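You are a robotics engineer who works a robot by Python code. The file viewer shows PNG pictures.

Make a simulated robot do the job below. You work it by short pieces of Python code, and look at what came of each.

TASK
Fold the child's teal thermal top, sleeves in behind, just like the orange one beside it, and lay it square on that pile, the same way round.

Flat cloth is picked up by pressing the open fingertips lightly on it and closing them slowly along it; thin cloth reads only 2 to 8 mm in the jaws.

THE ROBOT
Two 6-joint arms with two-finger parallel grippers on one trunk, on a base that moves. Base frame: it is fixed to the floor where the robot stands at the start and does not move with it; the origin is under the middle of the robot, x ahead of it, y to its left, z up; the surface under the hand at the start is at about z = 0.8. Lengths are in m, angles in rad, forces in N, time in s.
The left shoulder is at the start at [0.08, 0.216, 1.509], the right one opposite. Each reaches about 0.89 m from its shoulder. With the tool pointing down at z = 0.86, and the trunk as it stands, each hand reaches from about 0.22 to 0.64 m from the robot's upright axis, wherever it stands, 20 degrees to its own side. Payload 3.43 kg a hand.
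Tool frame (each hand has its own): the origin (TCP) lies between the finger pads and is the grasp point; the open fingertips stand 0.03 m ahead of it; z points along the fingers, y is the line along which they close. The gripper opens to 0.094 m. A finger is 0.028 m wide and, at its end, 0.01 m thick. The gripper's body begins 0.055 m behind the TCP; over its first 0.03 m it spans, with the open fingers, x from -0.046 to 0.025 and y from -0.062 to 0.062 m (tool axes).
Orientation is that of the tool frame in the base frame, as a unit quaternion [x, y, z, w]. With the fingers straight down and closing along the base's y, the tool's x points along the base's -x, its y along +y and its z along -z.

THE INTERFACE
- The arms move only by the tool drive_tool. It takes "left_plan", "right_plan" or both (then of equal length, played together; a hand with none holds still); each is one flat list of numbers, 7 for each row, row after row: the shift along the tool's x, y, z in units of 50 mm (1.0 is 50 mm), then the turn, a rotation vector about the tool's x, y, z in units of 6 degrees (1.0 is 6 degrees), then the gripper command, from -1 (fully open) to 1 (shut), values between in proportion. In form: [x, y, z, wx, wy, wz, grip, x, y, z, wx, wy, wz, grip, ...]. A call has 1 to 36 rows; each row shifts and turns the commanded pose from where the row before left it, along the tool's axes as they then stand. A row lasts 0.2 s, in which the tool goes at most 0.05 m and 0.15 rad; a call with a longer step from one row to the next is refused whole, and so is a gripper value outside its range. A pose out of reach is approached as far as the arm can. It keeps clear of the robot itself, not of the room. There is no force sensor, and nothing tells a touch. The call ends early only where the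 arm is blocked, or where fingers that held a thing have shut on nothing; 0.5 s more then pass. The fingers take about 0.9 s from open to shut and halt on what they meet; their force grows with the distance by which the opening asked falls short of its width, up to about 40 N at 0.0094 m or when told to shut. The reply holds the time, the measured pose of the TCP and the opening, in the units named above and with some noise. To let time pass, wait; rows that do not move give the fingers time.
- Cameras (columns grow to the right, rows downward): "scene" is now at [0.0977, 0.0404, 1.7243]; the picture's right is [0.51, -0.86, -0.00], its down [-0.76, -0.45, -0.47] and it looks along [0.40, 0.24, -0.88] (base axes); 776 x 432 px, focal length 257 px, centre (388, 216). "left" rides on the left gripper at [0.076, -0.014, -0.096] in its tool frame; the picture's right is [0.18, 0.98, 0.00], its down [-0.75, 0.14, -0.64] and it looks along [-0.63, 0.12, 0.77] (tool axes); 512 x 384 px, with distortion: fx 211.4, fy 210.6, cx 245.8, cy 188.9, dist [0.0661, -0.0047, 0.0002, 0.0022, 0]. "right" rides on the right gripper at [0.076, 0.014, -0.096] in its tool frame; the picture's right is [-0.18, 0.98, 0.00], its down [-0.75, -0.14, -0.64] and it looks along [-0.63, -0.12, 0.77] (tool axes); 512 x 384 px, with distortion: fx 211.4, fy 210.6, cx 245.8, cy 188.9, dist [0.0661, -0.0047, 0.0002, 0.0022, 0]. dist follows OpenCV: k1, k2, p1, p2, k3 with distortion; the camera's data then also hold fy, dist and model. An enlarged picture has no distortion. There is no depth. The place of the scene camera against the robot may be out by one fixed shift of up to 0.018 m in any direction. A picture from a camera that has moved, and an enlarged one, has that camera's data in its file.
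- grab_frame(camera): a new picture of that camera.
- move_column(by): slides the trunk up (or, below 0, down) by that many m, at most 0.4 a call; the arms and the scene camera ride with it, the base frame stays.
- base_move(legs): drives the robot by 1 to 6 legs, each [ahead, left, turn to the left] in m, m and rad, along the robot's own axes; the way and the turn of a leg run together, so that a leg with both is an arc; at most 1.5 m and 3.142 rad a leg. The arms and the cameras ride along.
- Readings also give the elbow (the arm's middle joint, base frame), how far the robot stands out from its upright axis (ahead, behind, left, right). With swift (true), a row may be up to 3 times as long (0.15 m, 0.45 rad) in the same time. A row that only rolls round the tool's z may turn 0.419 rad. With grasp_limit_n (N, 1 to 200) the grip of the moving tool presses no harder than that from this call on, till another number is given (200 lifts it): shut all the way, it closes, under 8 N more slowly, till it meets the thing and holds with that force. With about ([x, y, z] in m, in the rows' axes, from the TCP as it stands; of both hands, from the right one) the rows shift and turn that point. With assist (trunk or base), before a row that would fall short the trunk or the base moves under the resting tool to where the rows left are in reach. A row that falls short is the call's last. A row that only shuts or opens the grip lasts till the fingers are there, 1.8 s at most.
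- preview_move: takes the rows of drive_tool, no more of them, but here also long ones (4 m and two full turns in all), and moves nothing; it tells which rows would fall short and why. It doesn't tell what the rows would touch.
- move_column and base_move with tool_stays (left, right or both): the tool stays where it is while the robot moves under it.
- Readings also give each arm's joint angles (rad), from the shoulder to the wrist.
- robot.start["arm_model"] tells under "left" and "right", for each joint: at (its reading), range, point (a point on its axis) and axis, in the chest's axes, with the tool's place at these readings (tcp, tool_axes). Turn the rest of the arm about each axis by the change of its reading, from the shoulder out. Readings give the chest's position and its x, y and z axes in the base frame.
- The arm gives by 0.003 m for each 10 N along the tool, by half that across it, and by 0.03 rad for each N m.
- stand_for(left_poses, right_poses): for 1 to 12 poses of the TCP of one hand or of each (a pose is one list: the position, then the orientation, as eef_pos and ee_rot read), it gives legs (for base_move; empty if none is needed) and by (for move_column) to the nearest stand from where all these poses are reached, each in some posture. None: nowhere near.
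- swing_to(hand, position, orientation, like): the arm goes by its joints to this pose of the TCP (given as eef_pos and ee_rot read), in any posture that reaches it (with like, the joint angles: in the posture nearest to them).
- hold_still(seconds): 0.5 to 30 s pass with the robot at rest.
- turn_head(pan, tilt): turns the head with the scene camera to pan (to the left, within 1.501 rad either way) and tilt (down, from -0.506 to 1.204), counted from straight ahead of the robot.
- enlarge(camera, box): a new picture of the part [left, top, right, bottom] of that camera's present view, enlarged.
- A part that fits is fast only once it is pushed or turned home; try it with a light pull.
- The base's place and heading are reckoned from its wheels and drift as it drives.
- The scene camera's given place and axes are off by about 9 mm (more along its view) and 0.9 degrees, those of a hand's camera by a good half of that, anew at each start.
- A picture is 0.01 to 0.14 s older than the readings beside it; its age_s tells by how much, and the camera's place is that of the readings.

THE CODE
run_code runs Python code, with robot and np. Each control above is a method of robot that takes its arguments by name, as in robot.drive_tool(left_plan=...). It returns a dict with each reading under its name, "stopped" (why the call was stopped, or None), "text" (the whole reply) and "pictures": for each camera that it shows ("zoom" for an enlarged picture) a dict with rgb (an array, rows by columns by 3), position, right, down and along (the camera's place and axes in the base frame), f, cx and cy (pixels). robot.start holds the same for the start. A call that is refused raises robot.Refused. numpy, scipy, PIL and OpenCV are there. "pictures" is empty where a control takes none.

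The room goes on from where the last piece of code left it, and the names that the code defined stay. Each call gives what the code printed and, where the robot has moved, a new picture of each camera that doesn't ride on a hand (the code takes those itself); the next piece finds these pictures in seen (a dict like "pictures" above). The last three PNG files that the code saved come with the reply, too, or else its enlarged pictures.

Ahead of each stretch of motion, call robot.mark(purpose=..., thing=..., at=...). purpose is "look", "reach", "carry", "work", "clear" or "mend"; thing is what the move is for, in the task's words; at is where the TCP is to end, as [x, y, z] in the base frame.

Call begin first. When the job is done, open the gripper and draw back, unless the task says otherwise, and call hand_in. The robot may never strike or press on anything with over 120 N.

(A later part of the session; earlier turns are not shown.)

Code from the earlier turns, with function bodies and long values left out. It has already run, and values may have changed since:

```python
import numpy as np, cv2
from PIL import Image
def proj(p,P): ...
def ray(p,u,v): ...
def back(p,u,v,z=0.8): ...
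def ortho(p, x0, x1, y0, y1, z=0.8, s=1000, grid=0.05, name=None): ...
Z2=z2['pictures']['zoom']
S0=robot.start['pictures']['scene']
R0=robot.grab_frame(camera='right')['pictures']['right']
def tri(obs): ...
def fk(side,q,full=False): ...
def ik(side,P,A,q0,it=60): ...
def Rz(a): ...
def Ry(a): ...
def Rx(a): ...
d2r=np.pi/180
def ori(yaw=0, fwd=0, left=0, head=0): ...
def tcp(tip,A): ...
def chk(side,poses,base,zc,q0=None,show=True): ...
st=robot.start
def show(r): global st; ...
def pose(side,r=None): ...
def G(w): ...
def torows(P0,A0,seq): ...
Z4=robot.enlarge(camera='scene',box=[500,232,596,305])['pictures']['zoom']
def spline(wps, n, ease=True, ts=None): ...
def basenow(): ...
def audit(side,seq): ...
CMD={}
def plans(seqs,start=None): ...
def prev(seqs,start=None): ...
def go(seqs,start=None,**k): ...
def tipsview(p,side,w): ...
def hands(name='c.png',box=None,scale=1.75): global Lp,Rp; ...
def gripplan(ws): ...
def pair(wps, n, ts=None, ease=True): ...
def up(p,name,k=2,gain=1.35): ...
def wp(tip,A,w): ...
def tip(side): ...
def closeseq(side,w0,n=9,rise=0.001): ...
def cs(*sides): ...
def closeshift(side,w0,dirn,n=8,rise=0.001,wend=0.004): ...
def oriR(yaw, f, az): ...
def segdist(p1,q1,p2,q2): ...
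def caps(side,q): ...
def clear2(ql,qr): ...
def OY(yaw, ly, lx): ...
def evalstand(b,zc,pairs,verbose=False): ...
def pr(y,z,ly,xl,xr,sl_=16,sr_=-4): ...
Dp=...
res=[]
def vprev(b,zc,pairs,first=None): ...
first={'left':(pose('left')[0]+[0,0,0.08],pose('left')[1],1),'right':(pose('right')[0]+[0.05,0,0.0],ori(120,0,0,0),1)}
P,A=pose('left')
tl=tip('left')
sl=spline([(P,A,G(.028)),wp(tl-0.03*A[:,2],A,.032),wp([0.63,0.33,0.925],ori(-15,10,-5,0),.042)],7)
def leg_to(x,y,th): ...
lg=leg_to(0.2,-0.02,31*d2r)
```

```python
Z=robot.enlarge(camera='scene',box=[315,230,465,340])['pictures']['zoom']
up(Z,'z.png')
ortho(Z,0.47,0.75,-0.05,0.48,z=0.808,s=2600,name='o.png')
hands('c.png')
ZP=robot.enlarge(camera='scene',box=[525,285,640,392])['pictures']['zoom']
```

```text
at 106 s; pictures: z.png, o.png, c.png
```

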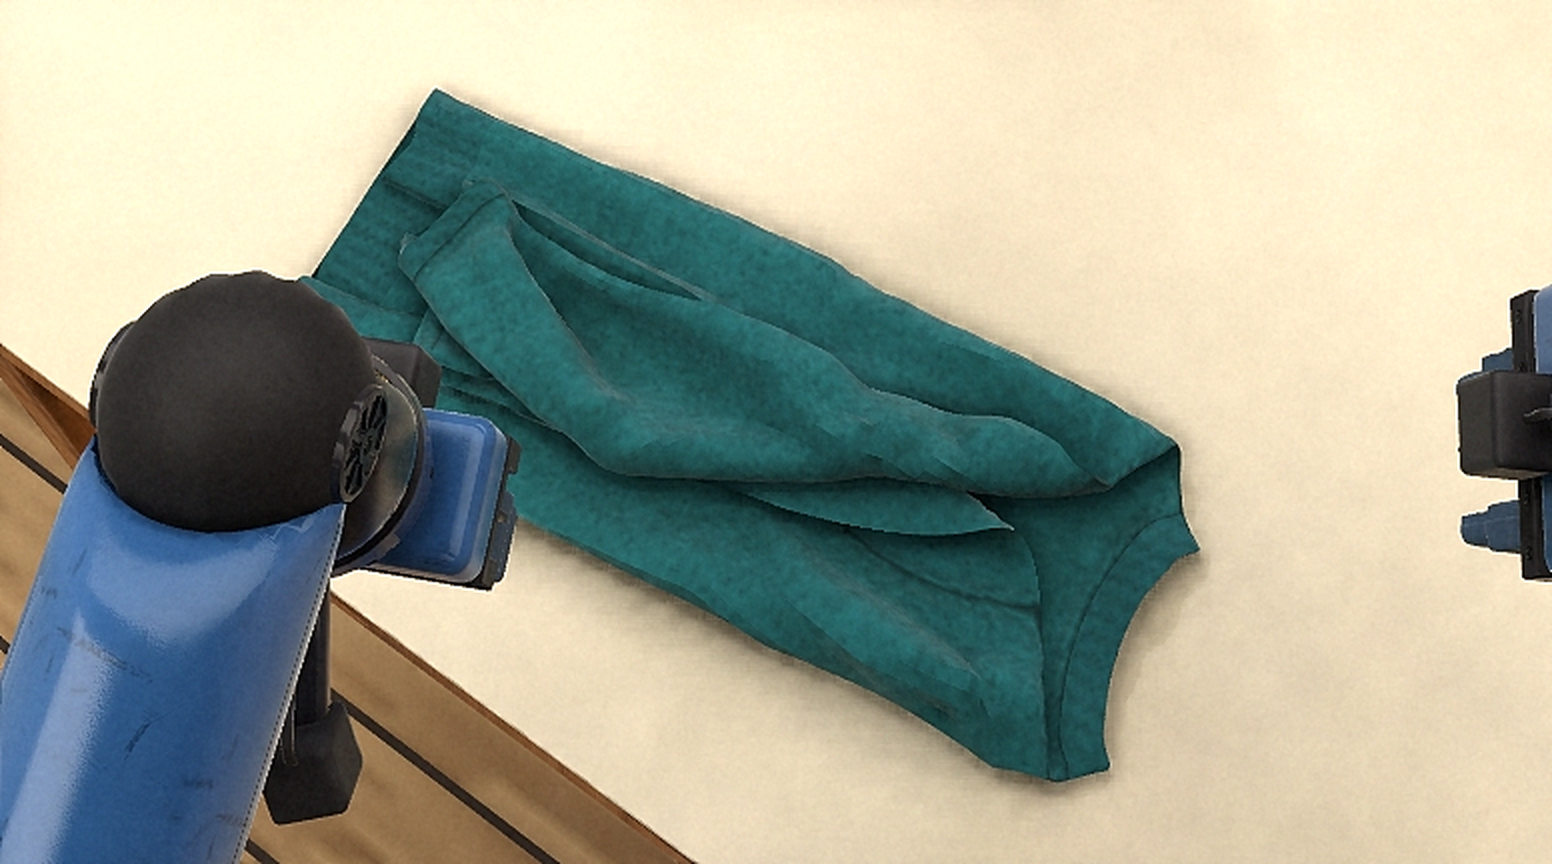

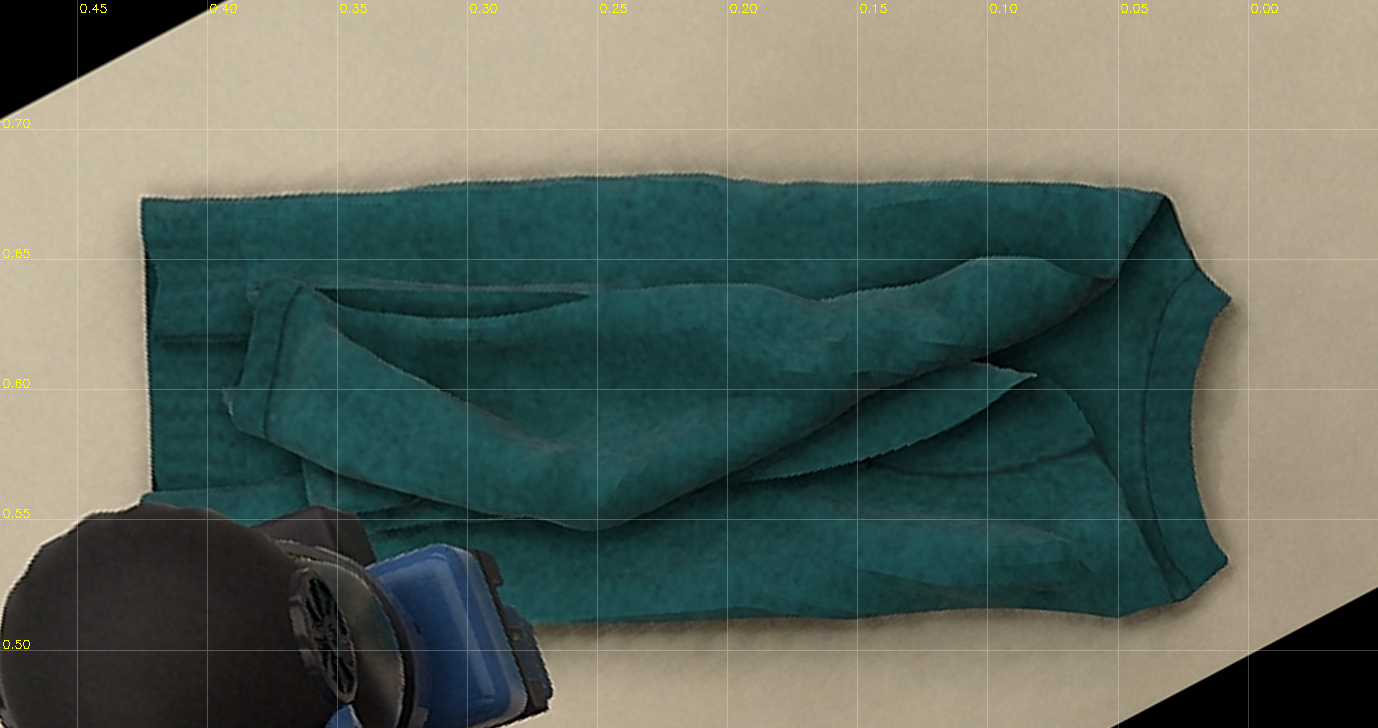

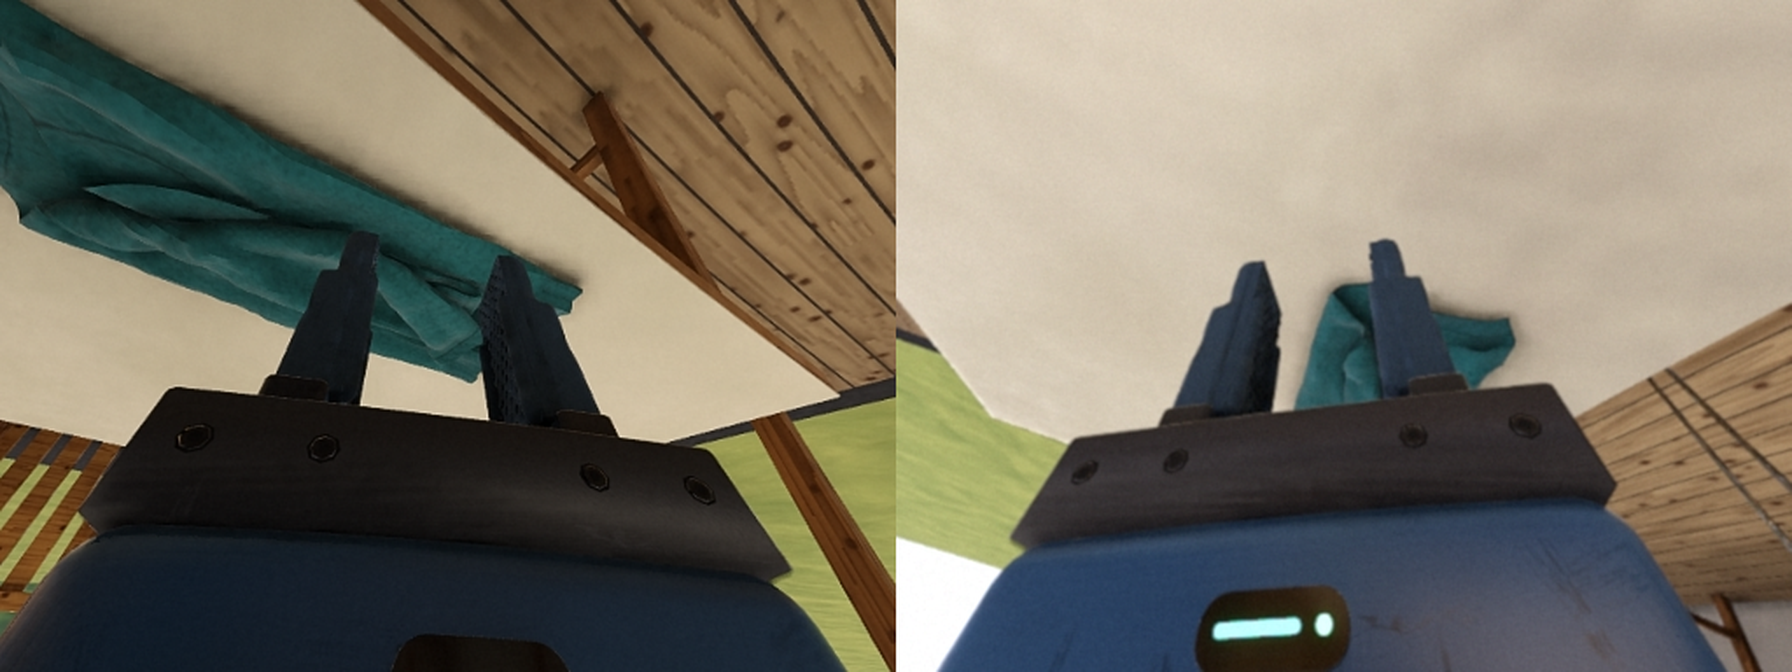

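```python
W4=0.042
AL=OY(0,0,14); AR=OY(180,0,-5)
sl=spline([(*pose('left'),G(.043)),wp([0.52,0.15,0.905],OY(5,0,14),W4),wp([0.533,0.066,0.855],AL,W4)],13)
sr=spline([(*pose('right'),G(.0405)),wp([0.69,0.0,0.905],OY(145,0,0),W4),wp([0.672,0.068,0.855],AR,W4)],13)
seqs={'left':sl,'right':sr}
def arms(seqs):
    b,zc=basenow()
    ol=chk('left',[(P,A) for P,A,g in seqs['left']],b,zc,q0=st['left_joint angles'],show=False); orr=chk('right',[(P,A) for P,A,g in seqs['right']],b,zc,q0=st['right_joint angles'],show=False)
    c=np.array([clear2(a[0],b_[0]) for a,b_ in zip(ol,orr)]); print('min arm gap %.3f torso %.3f'%tuple(c.min(0)))
arms(seqs); t=prev(seqs)
if 'every row is in reach' in t:
    robot.mark(purpose='reach',thing='shoulders of the teal thermal top',at=list(sl[-1][0]))
    go(seqs)
    hands('c.png')
    a=ortho(Lp,0.47,0.75,-0.05,0.25,z=0.808,s=2600); b=ortho(Rp,0.47,0.75,-0.05,0.25,z=0.808,s=2600)
    Image.fromarray(np.hstack([a,b])).save('o.png')
```

```text
min arm gap 0.027 torso 0.010
left max ik err 0.0000 min elbow z 1.094 max dq 0.07 q end [-0.97 -0.01  1.65 -0.1  -1.42  0.44] min tip z 0.855
right max ik err 0.0001 min elbow z 1.094 max dq 0.08 q end [-0.08  0.09  1.57  0.05 -1.72 -2.52] min tip z 0.855
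left rows 13 max step 0.45 max turn 0.036
right rows 13 max step 0.32 max turn 0.110
every row is in reach
left rows 13 max step 0.45 max turn 0.036
right rows 13 max step 0.32 max turn 0.110
stopped None; clock 109.6; left_eef_pos [0.526, 0.0651, 0.8852]; left_width 0.043; right_eef_pos [0.6751, 0.0677, 0.8855]; right_width 0.0405; robot x, y, heading [0.1956, -0.0139, 0.534]; chest position [0.1971, -0.0123, 1.4584]; left_elbow [0.187, 0.2, 1.096]; right_elbow [0.432, -0.117, 1.101]; 
left off mm [ 0.3 -0.9  1.1] deg [0.  0.1 0. ]
right off mm [ 0.5 -0.3  0.6] deg [ 0.2 -0.1 -0.1]
at 110 s; pictures: scene, c.png, o.png
```

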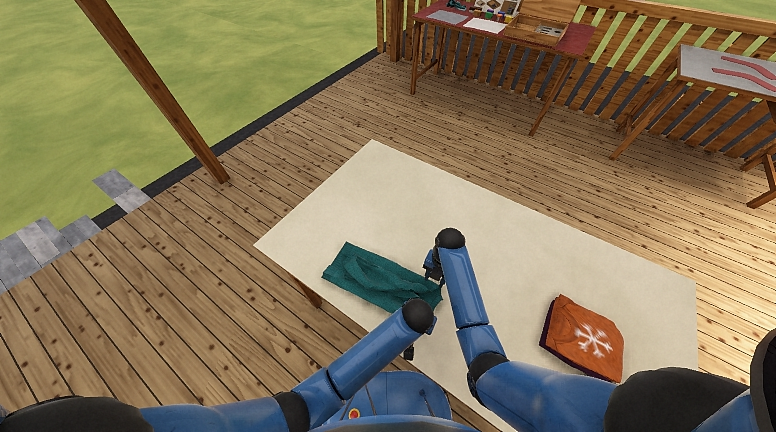

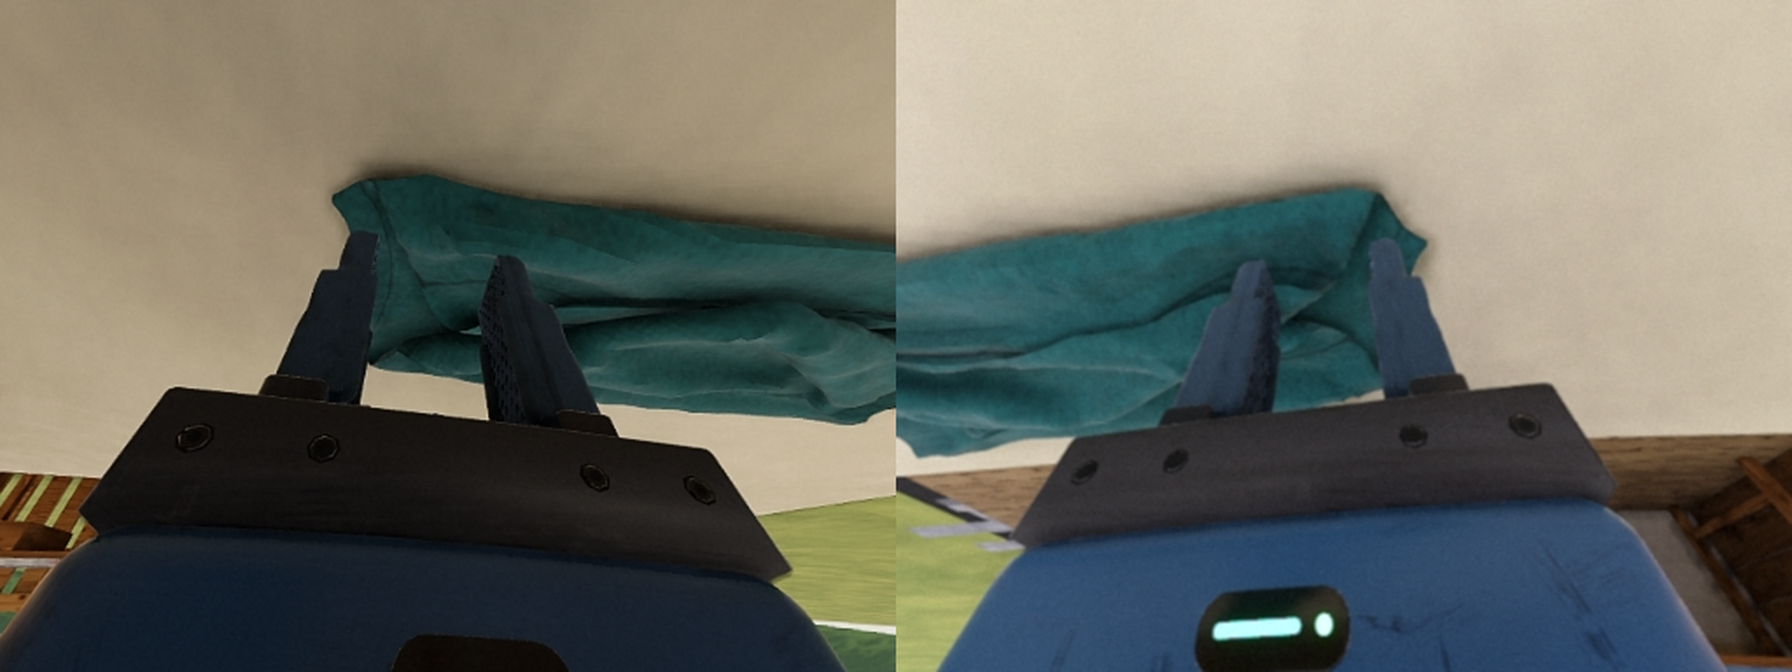

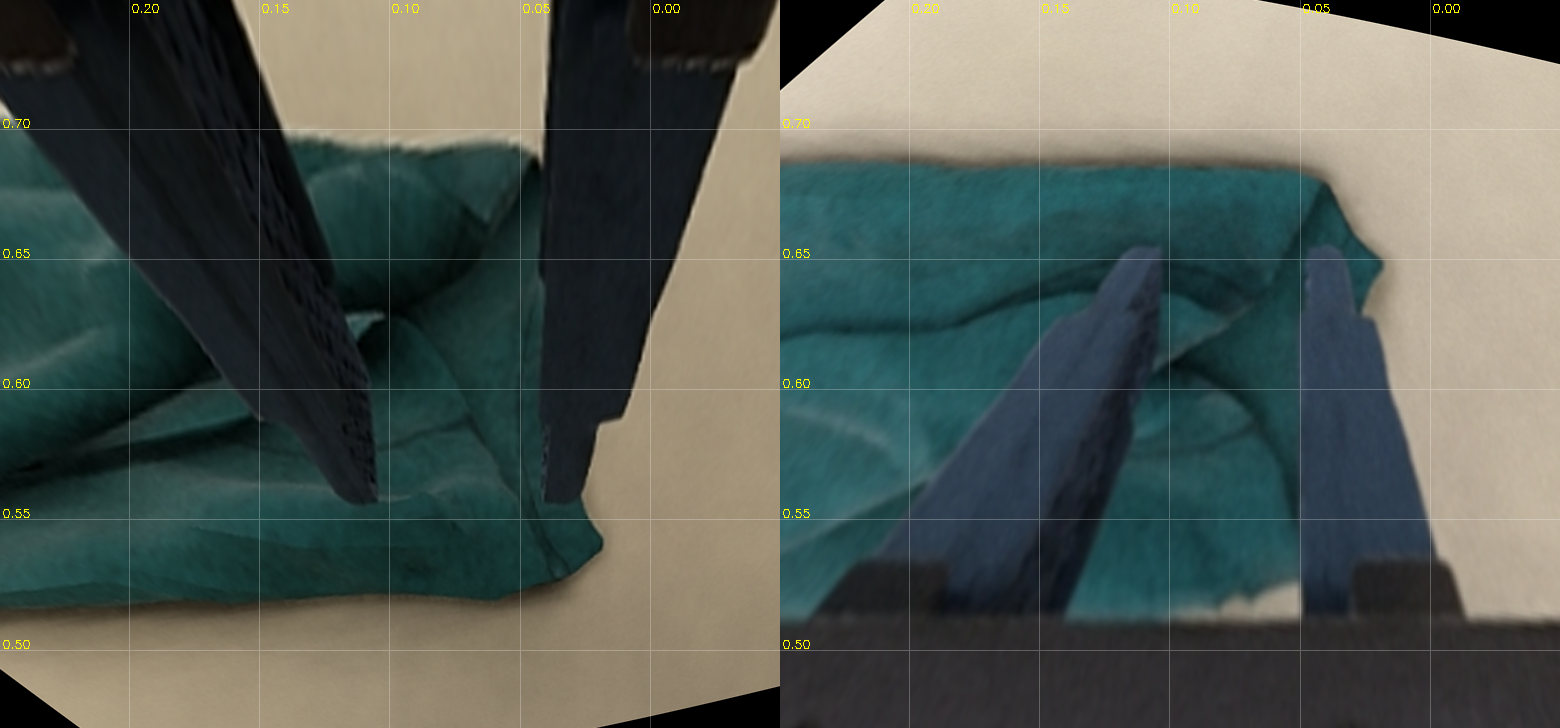

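```python
QL=np.array([0.544,0.066,0.8035]); QR=np.array([0.666,0.068,0.8015])
seqs={'left':spline([(*pose('left'),G(W4)),wp(QL,AL,W4)],5),'right':spline([(*pose('right'),G(W4)),wp(QR,AR,W4)],5)}
arms(seqs); t=prev(seqs)
if 'every row is in reach' in t:
    go(seqs)
    robot.mark(purpose='work',thing='pinch the shoulders of the teal thermal top',at=list(tcp(QL,AL)))
    go({'left':closeshift('left',W4,[0,1,0],wend=0.006),'right':closeshift('right',W4,[0,1,0],wend=0.006)},start=cs('left','right'))
    hands('c.png',box=[130,70,370,250])
```

```text
min arm gap 0.023 torso 0.015
left max ik err 0.0001 min elbow z 1.096 max dq 0.07 q end [-0.95  0.04  1.44 -0.1  -1.26  0.44] min tip z 0.803
right max ik err 0.0001 min elbow z 1.101 max dq 0.06 q end [-0.09  0.09  1.39  0.05 -1.55 -2.52] min tip z 0.801
left rows 5 max step 0.34 max turn 0.001
right rows 5 max step 0.34 max turn 0.001
every row is in reach
left rows 5 max step 0.34 max turn 0.001
right rows 5 max step 0.34 max turn 0.001
stopped None; clock 111.7; left_eef_pos [0.5369, 0.0652, 0.8354]; left_width 0.042; right_eef_pos [0.6689, 0.0681, 0.8341]; right_width 0.0403; robot x, y, heading [0.1956, -0.0139, 0.534]; chest position [0.1955, -0.0125, 1.4584]; left_elbow [0.202, 0.193, 1.098]; right_elbow [0.433, -0.115, 1.101]; 
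left off mm [ 0.2 -0.8  2.8] deg [ 0.2 -0.3  0. ]
right off mm [0.3 0.1 2.7] deg [ 0.1 -0.1 -0.1]
left rows 10 max step 0.05 max turn 0.000
right rows 10 max step 0.05 max turn 0.000
stopped None; clock 118.9; left_eef_pos [0.5372, 0.0827, 0.8358]; left_width 0.0076; right_eef_pos [0.6684, 0.0853, 0.8346]; right_width 0.0071; robot x, y, heading [0.1956, -0.0139, 0.534]; chest position [0.1956, -0.0131, 1.4584]; left_elbow [0.195, 0.199, 1.097]; right_elbow [0.44, -0.107, 1.104]; 
left off mm [ 0.5 -1.3  2.2] deg [-0.1 -0.7 -0.1]
right off mm [-0.2 -0.7  2.2] deg [-0.1 -0.2  0.1]
at 119 s; pictures: scene, c.png
```

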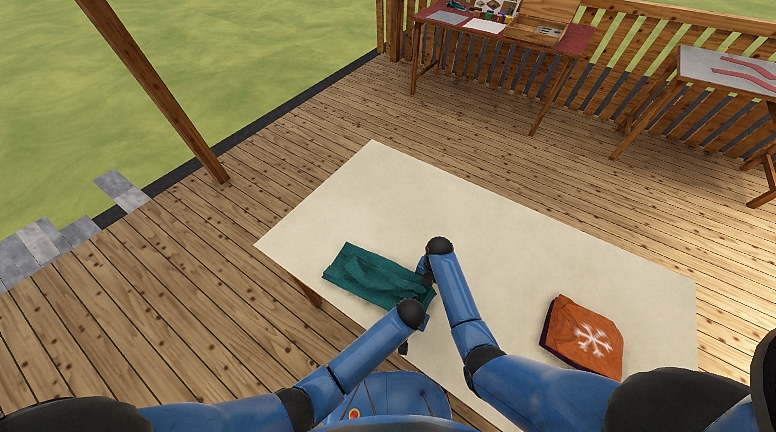

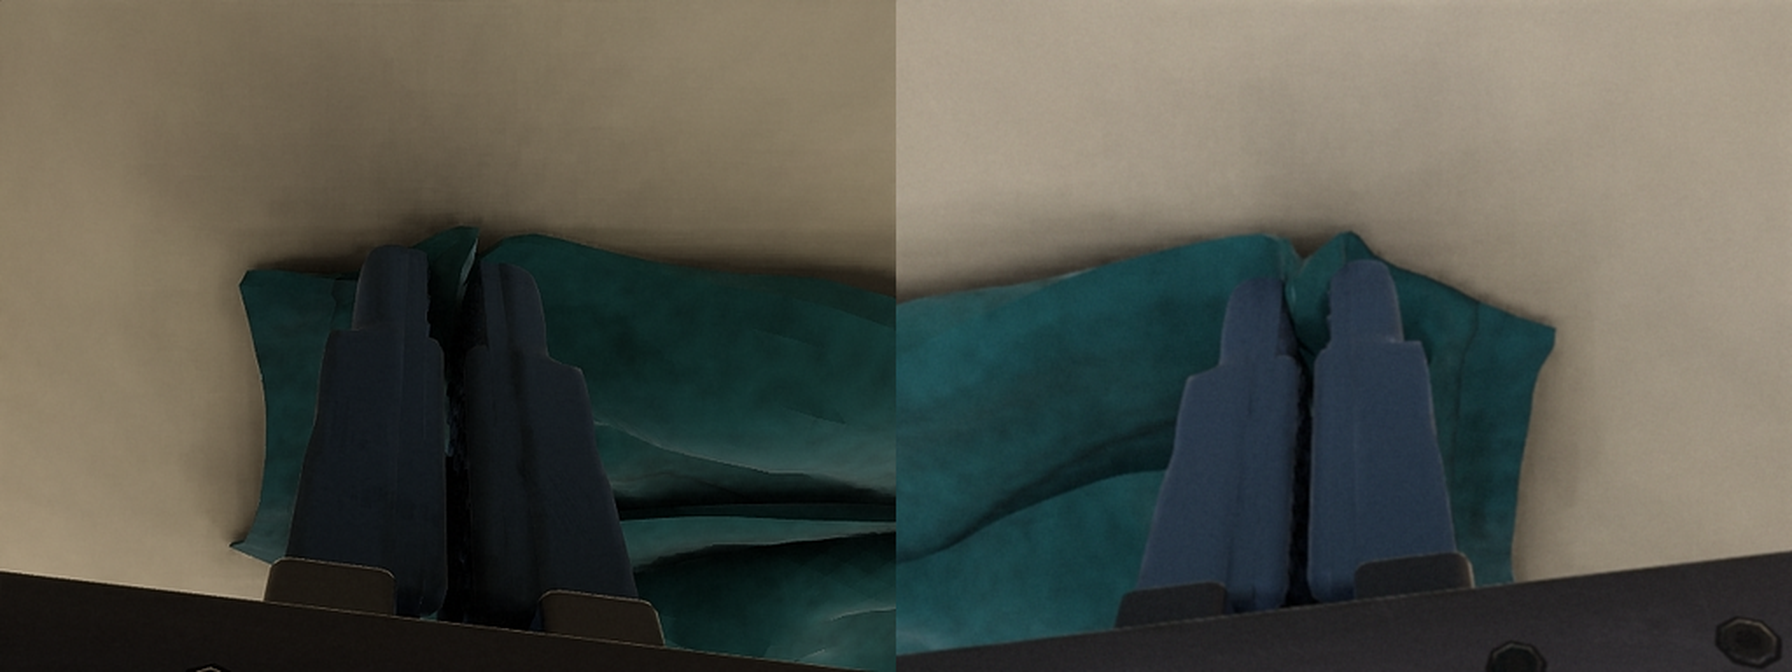

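```python
path=[(0.108,0.868,2,0),(0.158,0.918,5,.15),(0.225,0.936,8,.4),(0.292,0.918,11,.7),(0.341,0.872,14,.9),(0.358,0.842,15,1)]
sl=spline([(*CMD['left'][:2],1)]+[wp([0.544-0.005*k,y,z+0.002],OY(0,ly,14+5*k),None) for y,z,ly,k in path],22,ts=[0,1,2,3,4,5,5.5])
sr=spline([(*CMD['right'][:2],1)]+[wp([0.666-0.005*k,y+0.002,z],OY(180,ly,-5+5*k),None) for y,z,ly,k in path],22,ts=[0,1,2,3,4,5,5.5])
seqs={'left':sl,'right':sr}
arms(seqs); t=prev(seqs,start=cs('left','right'))
if 'every row is in reach' in t:
    robot.mark(purpose='work',thing='fold the teal thermal top in half',at=list(sl[-1][0]))
    go(seqs,start=cs('left','right'))
    hands('c.png')
    Z=robot.enlarge(camera='scene',box=[305,225,435,325])['pictures']['zoom']
    up(Z,'z.png')
    a=ortho(Lp,0.45,0.75,0.17,0.48,z=0.81,s=2400); b=ortho(Rp,0.45,0.75,0.17,0.48,z=0.81,s=2400)
    Image.fromarray(np.hstack([a,b])).save('o.png')
```

```text
min arm gap 0.023 torso 0.020
left max ik err 0.0001 min elbow z 1.094 max dq 0.07 q end [-0.26 -0.09  1.67 -0.16 -1.19 -0.29] min tip z 0.812
right max ik err 0.0001 min elbow z 1.103 max dq 0.12 q end [-0.47  0.63  0.68  0.16 -1.09 -2.19] min tip z 0.810
left rows 22 max step 0.40 max turn 0.016
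right rows 22 max step 0.40 max turn 0.016
every row is in reach
left rows 22 max step 0.40 max turn 0.016
right rows 22 max step 0.40 max turn 0.016
stopped None; clock 123.6; left_eef_pos [0.529, 0.3503, 0.8716]; left_width 0.0039; right_eef_pos [0.6596, 0.3515, 0.8702]; right_width 0.0063; robot x, y, heading [0.1956, -0.0139, 0.534]; chest position [0.1972, -0.012, 1.4584]; left_elbow [0.155, 0.214, 1.094]; right_elbow [0.502, 0.046, 1.183]; 
left off mm [-0.2 -0.4  0.2] deg [ 0.2 -0.1 -0.3]
right off mm [-1.4 -0.7 -0.8] deg [-0.2  0.1  0.2]
at 126 s; pictures: scene, c.png, z.png, o.png
```

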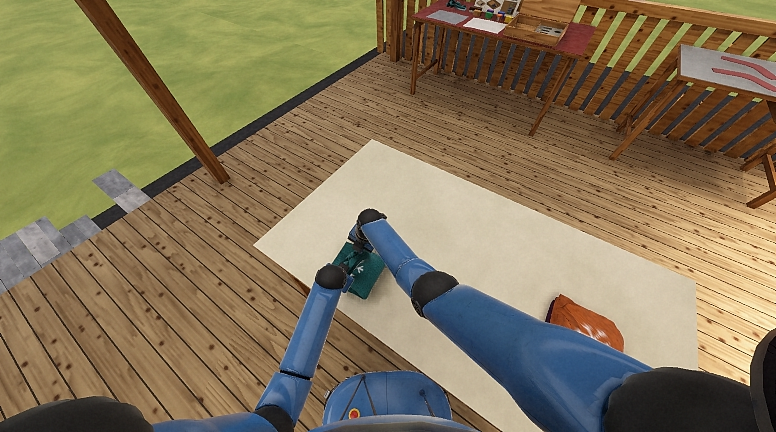

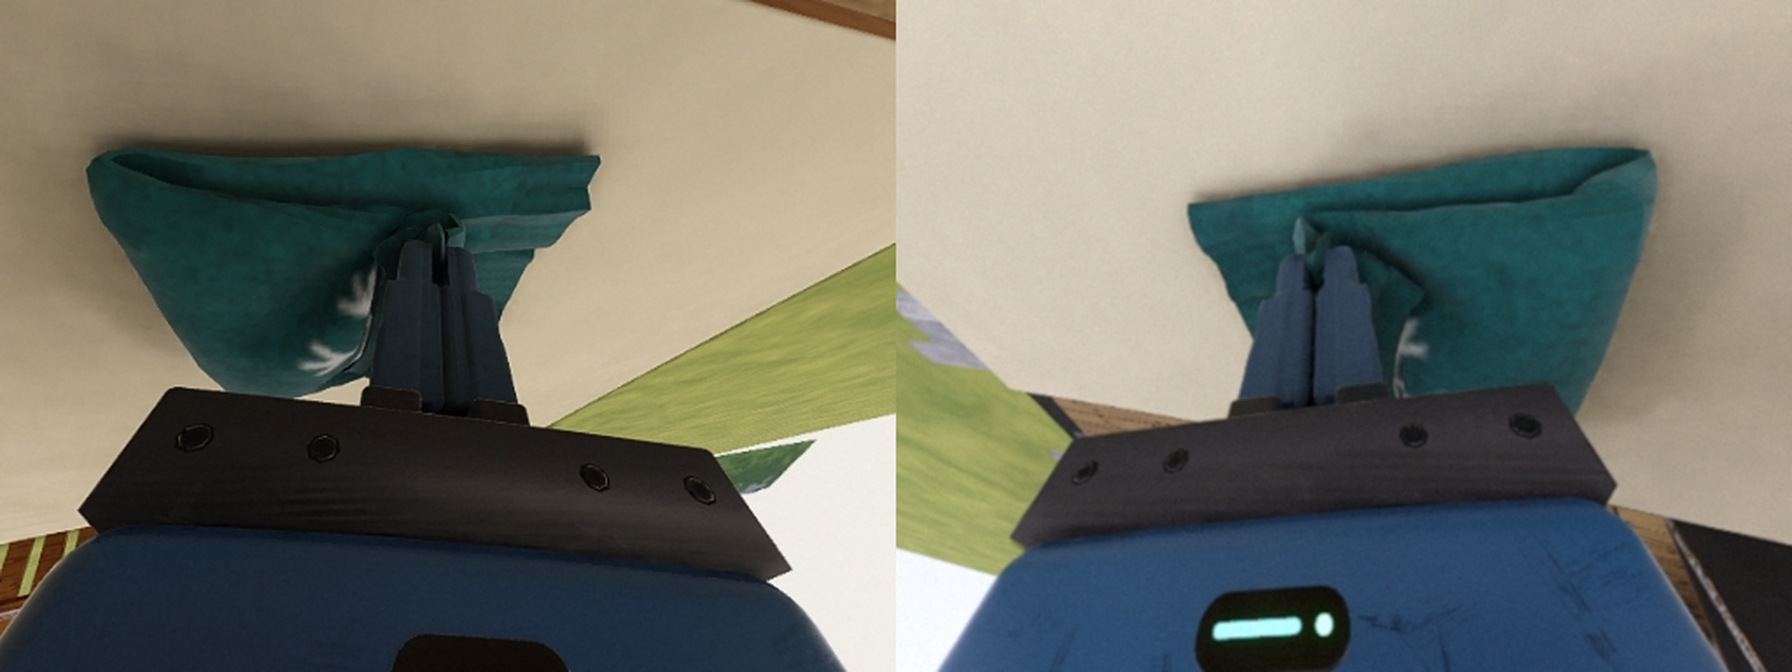

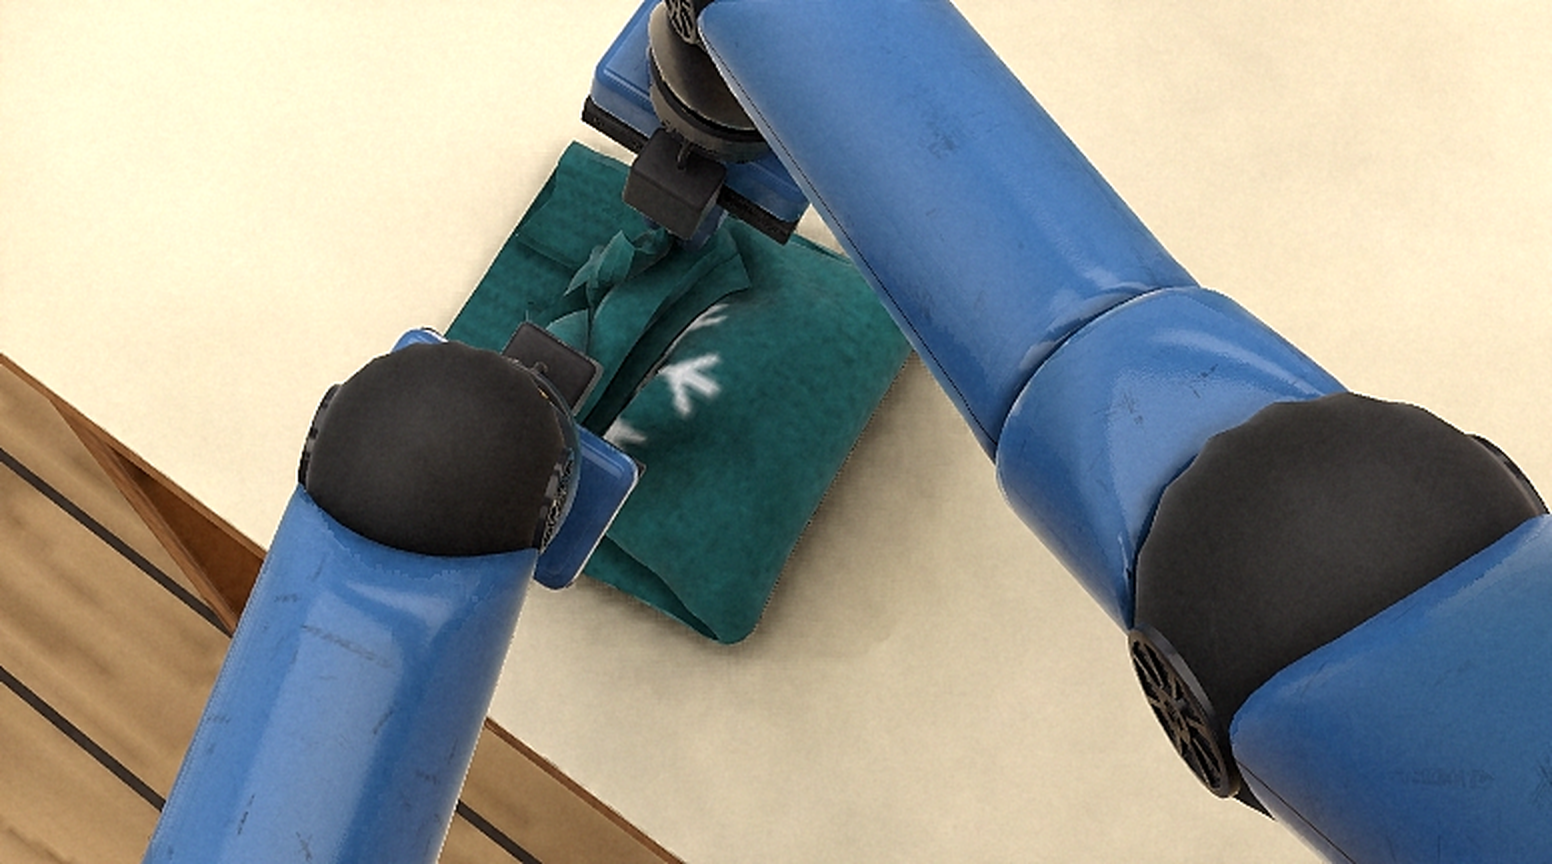

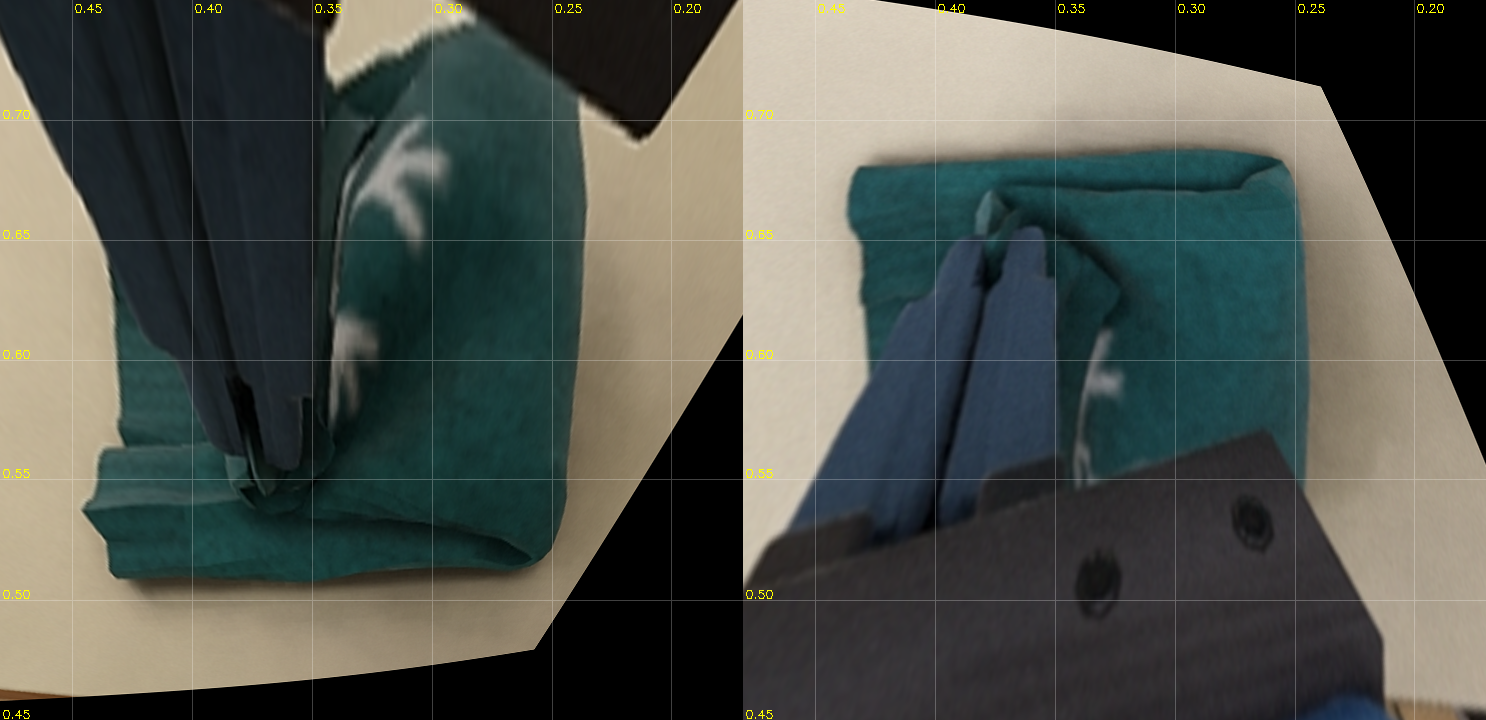

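```python
print(st['left_eef_pos'],st['right_eef_pos'],st['left_width'],st['right_width'])
La=robot.grab_frame(camera='left')['pictures']['left']; Ra=robot.grab_frame(camera='right')['pictures']['right']
print('flake tip',tri([(La,352/1.75,290/1.75),(Ra,(1408-896)/1.75,348/1.75)]))
zl=robot.enlarge(camera='left',box=[30,50,360,260])['pictures']['zoom']; zr=robot.enlarge(camera='right',box=[140,50,470,260])['pictures']['zoom']
up(zl,'zl.png',2,1.6); up(zr,'zr.png',2,1.5)
Zs=robot.enlarge(camera='scene',box=[315,232,405,305])['pictures']['zoom']; up(Zs,'z.png',2,1.5)
```

```text
[0.529, 0.3503, 0.8716] [0.6596, 0.3515, 0.8702] 0.0039 0.0063
flake tip (array([0.5914, 0.3312, 0.81  ]), array([0.0007, 0.0007]))
at 131 s; pictures: zl.png, zr.png, z.png
```

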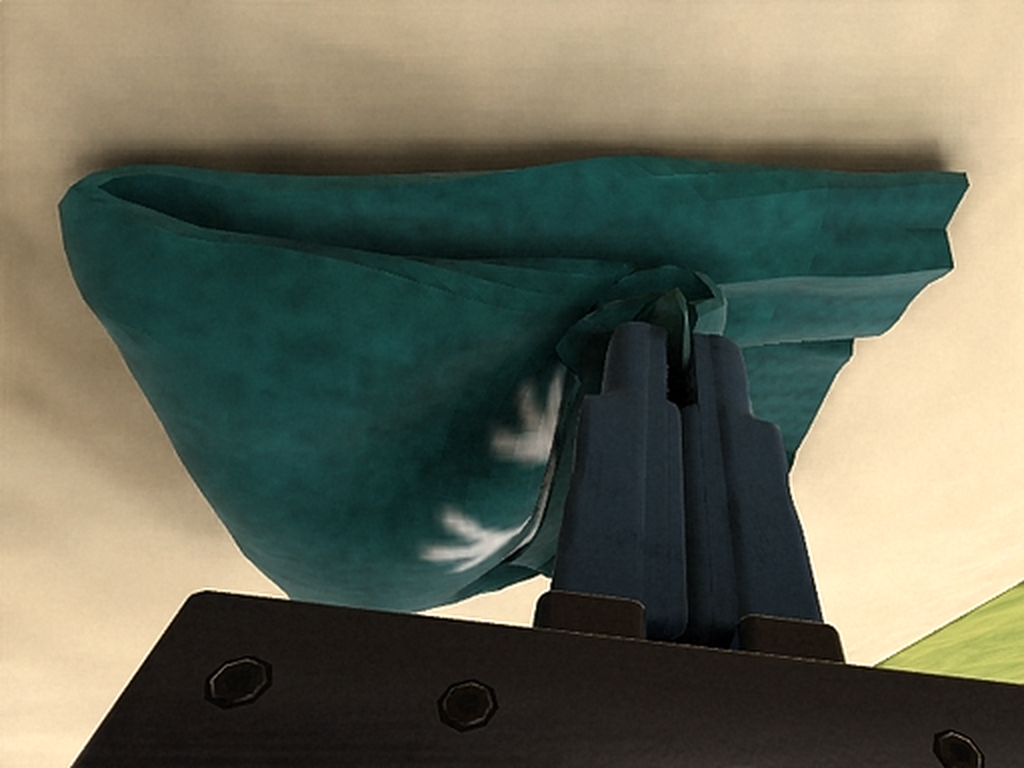

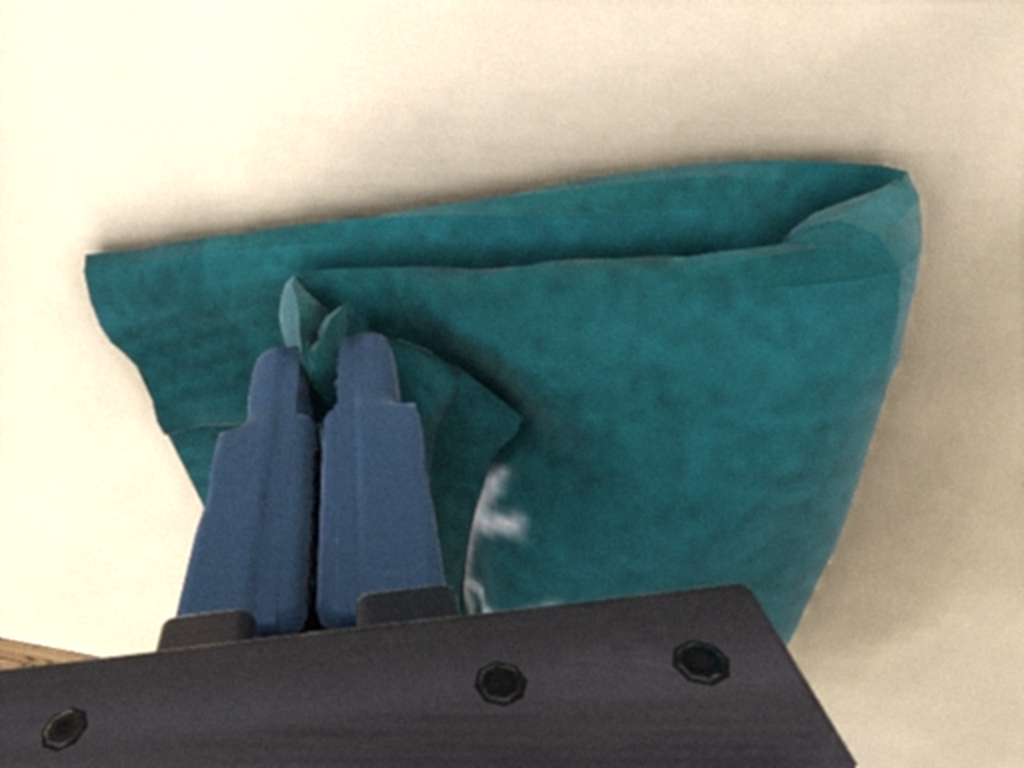

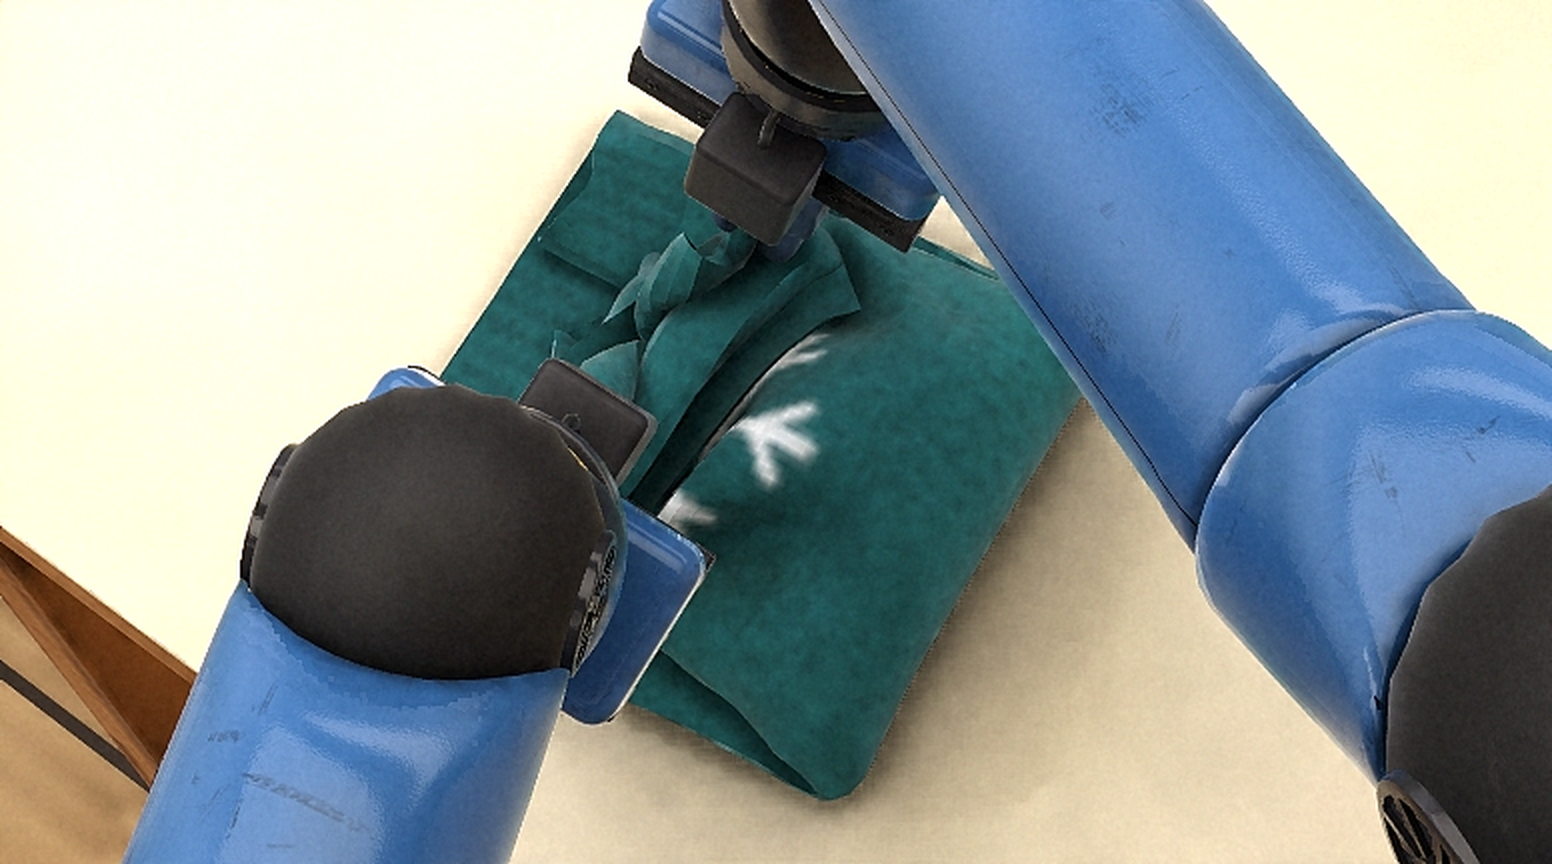

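```python
def shifted(p,d):
    q=dict(p); q['position']=p['position']+np.array(d); return q
Zc=shifted(Zs,[0.007,0.010,0])
print('centre arm tip',tri([(zl,422/2,555/2),(Zc,818/2,452/2)]))
print('near arm tip',tri([(zl,492/2,447/2),(Zc,716/2,518/2)]))
print('far arm tip',tri([(zr,526/2,525/2),(Zc,826/2,353/2)]))
print('far collar point',tri([(zr,522/2,420/2),(Zc,860/2,310/2)]))
print('far hem corner',tri([(zr,86/2,257/2),(Zc,617/2,111/2)]))
print('near fold corner',tri([(zl,75/2,185/2),(Zc,835/2,797/2)]))
ortho(Zc,0.48,0.72,0.19,0.46,z=0.825,s=3200,name='o.png');
```

```text
centre arm tip (array([0.5936, 0.3012, 0.8509]), array([0.0007, 0.0007]))
near arm tip (array([0.5664, 0.321 , 0.8372]), array([0.0006, 0.0006]))
far arm tip (array([0.6241, 0.3183, 0.844 ]), array([0.0015, 0.0015]))
far collar point (array([0.6455, 0.3197, 0.8331]), array([0.0014, 0.0014]))
far hem corner (array([0.68  , 0.4335, 0.8089]), array([0.0004, 0.0004]))
near fold corner (array([0.5187, 0.2539, 0.8078]), array([0.0004, 0.0004]))
at 131 s; pictures: o.png
```

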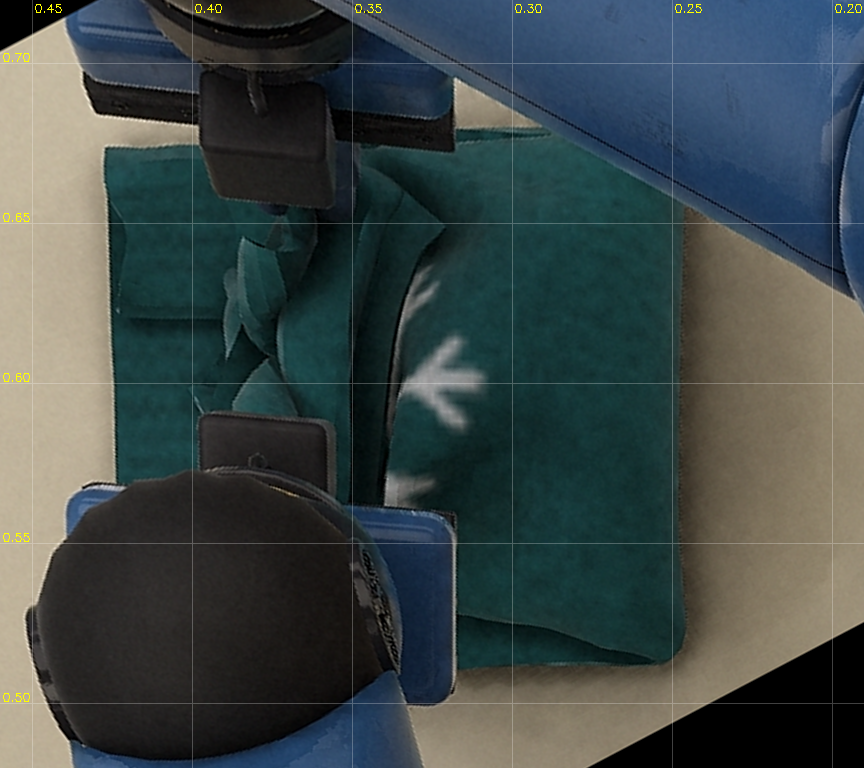

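```python
Zq=shifted(ZP,[0.007,0.010,0]); Z4q=shifted(Z4,[0.012,0.007,0]); Z2q=shifted(Z2,[0.011,0.010,0])
ims=[ortho(p,0.60,0.87,-0.55,-0.26,z=0.835,s=2000) for p in (Z2q,Z4q,Zq)]
Image.fromarray(np.hstack(ims)).save('o.png')
def hmatch(c,pa,pb,r=0.025):
    best=[]
    for z in np.arange(0.80,0.88,0.002):
        a=ortho(pa,c[0]-r,c[0]+r,c[1]-r,c[1]+r,z=z,s=1500,grid=0).astype(float).mean(2); b=ortho(pb,c[0]-r,c[0]+r,c[1]-r,c[1]+r,z=z,s=1500,grid=0).astype(float).mean(2)
        best.append((np.corrcoef(a.ravel(),b.ravel())[0,1],z))
    return np.round(max(best),3)
for nm,c in {'flake':(0.725,-0.43),'purple corner':(0.645,-0.29),'orange fold corner':(0.645,-0.50),'far hem corner':(0.82,-0.325)}.items():
    print(nm,hmatch(c,Z4q,Zq),hmatch(c,Z2q,Z4q))
Image.fromarray(S0['rgb'][300:432,480:700]).resize((1320,792),Image.LANCZOS).save('legs.png')
for z in (0.0,0.3,0.7): print(z,back(S0,545,347,z).round(2),back(S0,600,388,z).round(2),back(R0,245/2,100/2,z).round(2))
```

```text
flake [0.901 0.862] [0.991 0.86 ]
purple corner [0.895 0.832] [0.788 0.822]
orange fold corner [0.007 0.8  ] [0.916 0.844]
far hem corner [0.873 0.844] [0.811 0.812]
0.0 [ 0.6  -0.75  0.  ] [ 0.55 -1.07  0.  ] [ 0.42 -0.63  0.  ]
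0.3 [ 0.51 -0.62  0.3 ] [ 0.47 -0.88  0.3 ] [ 0.41 -0.48  0.3 ]
0.7 [ 0.4  -0.43  0.7 ] [ 0.37 -0.62  0.7 ] [ 0.39 -0.28  0.7 ]
at 131 s; pictures: o.png, legs.png
```

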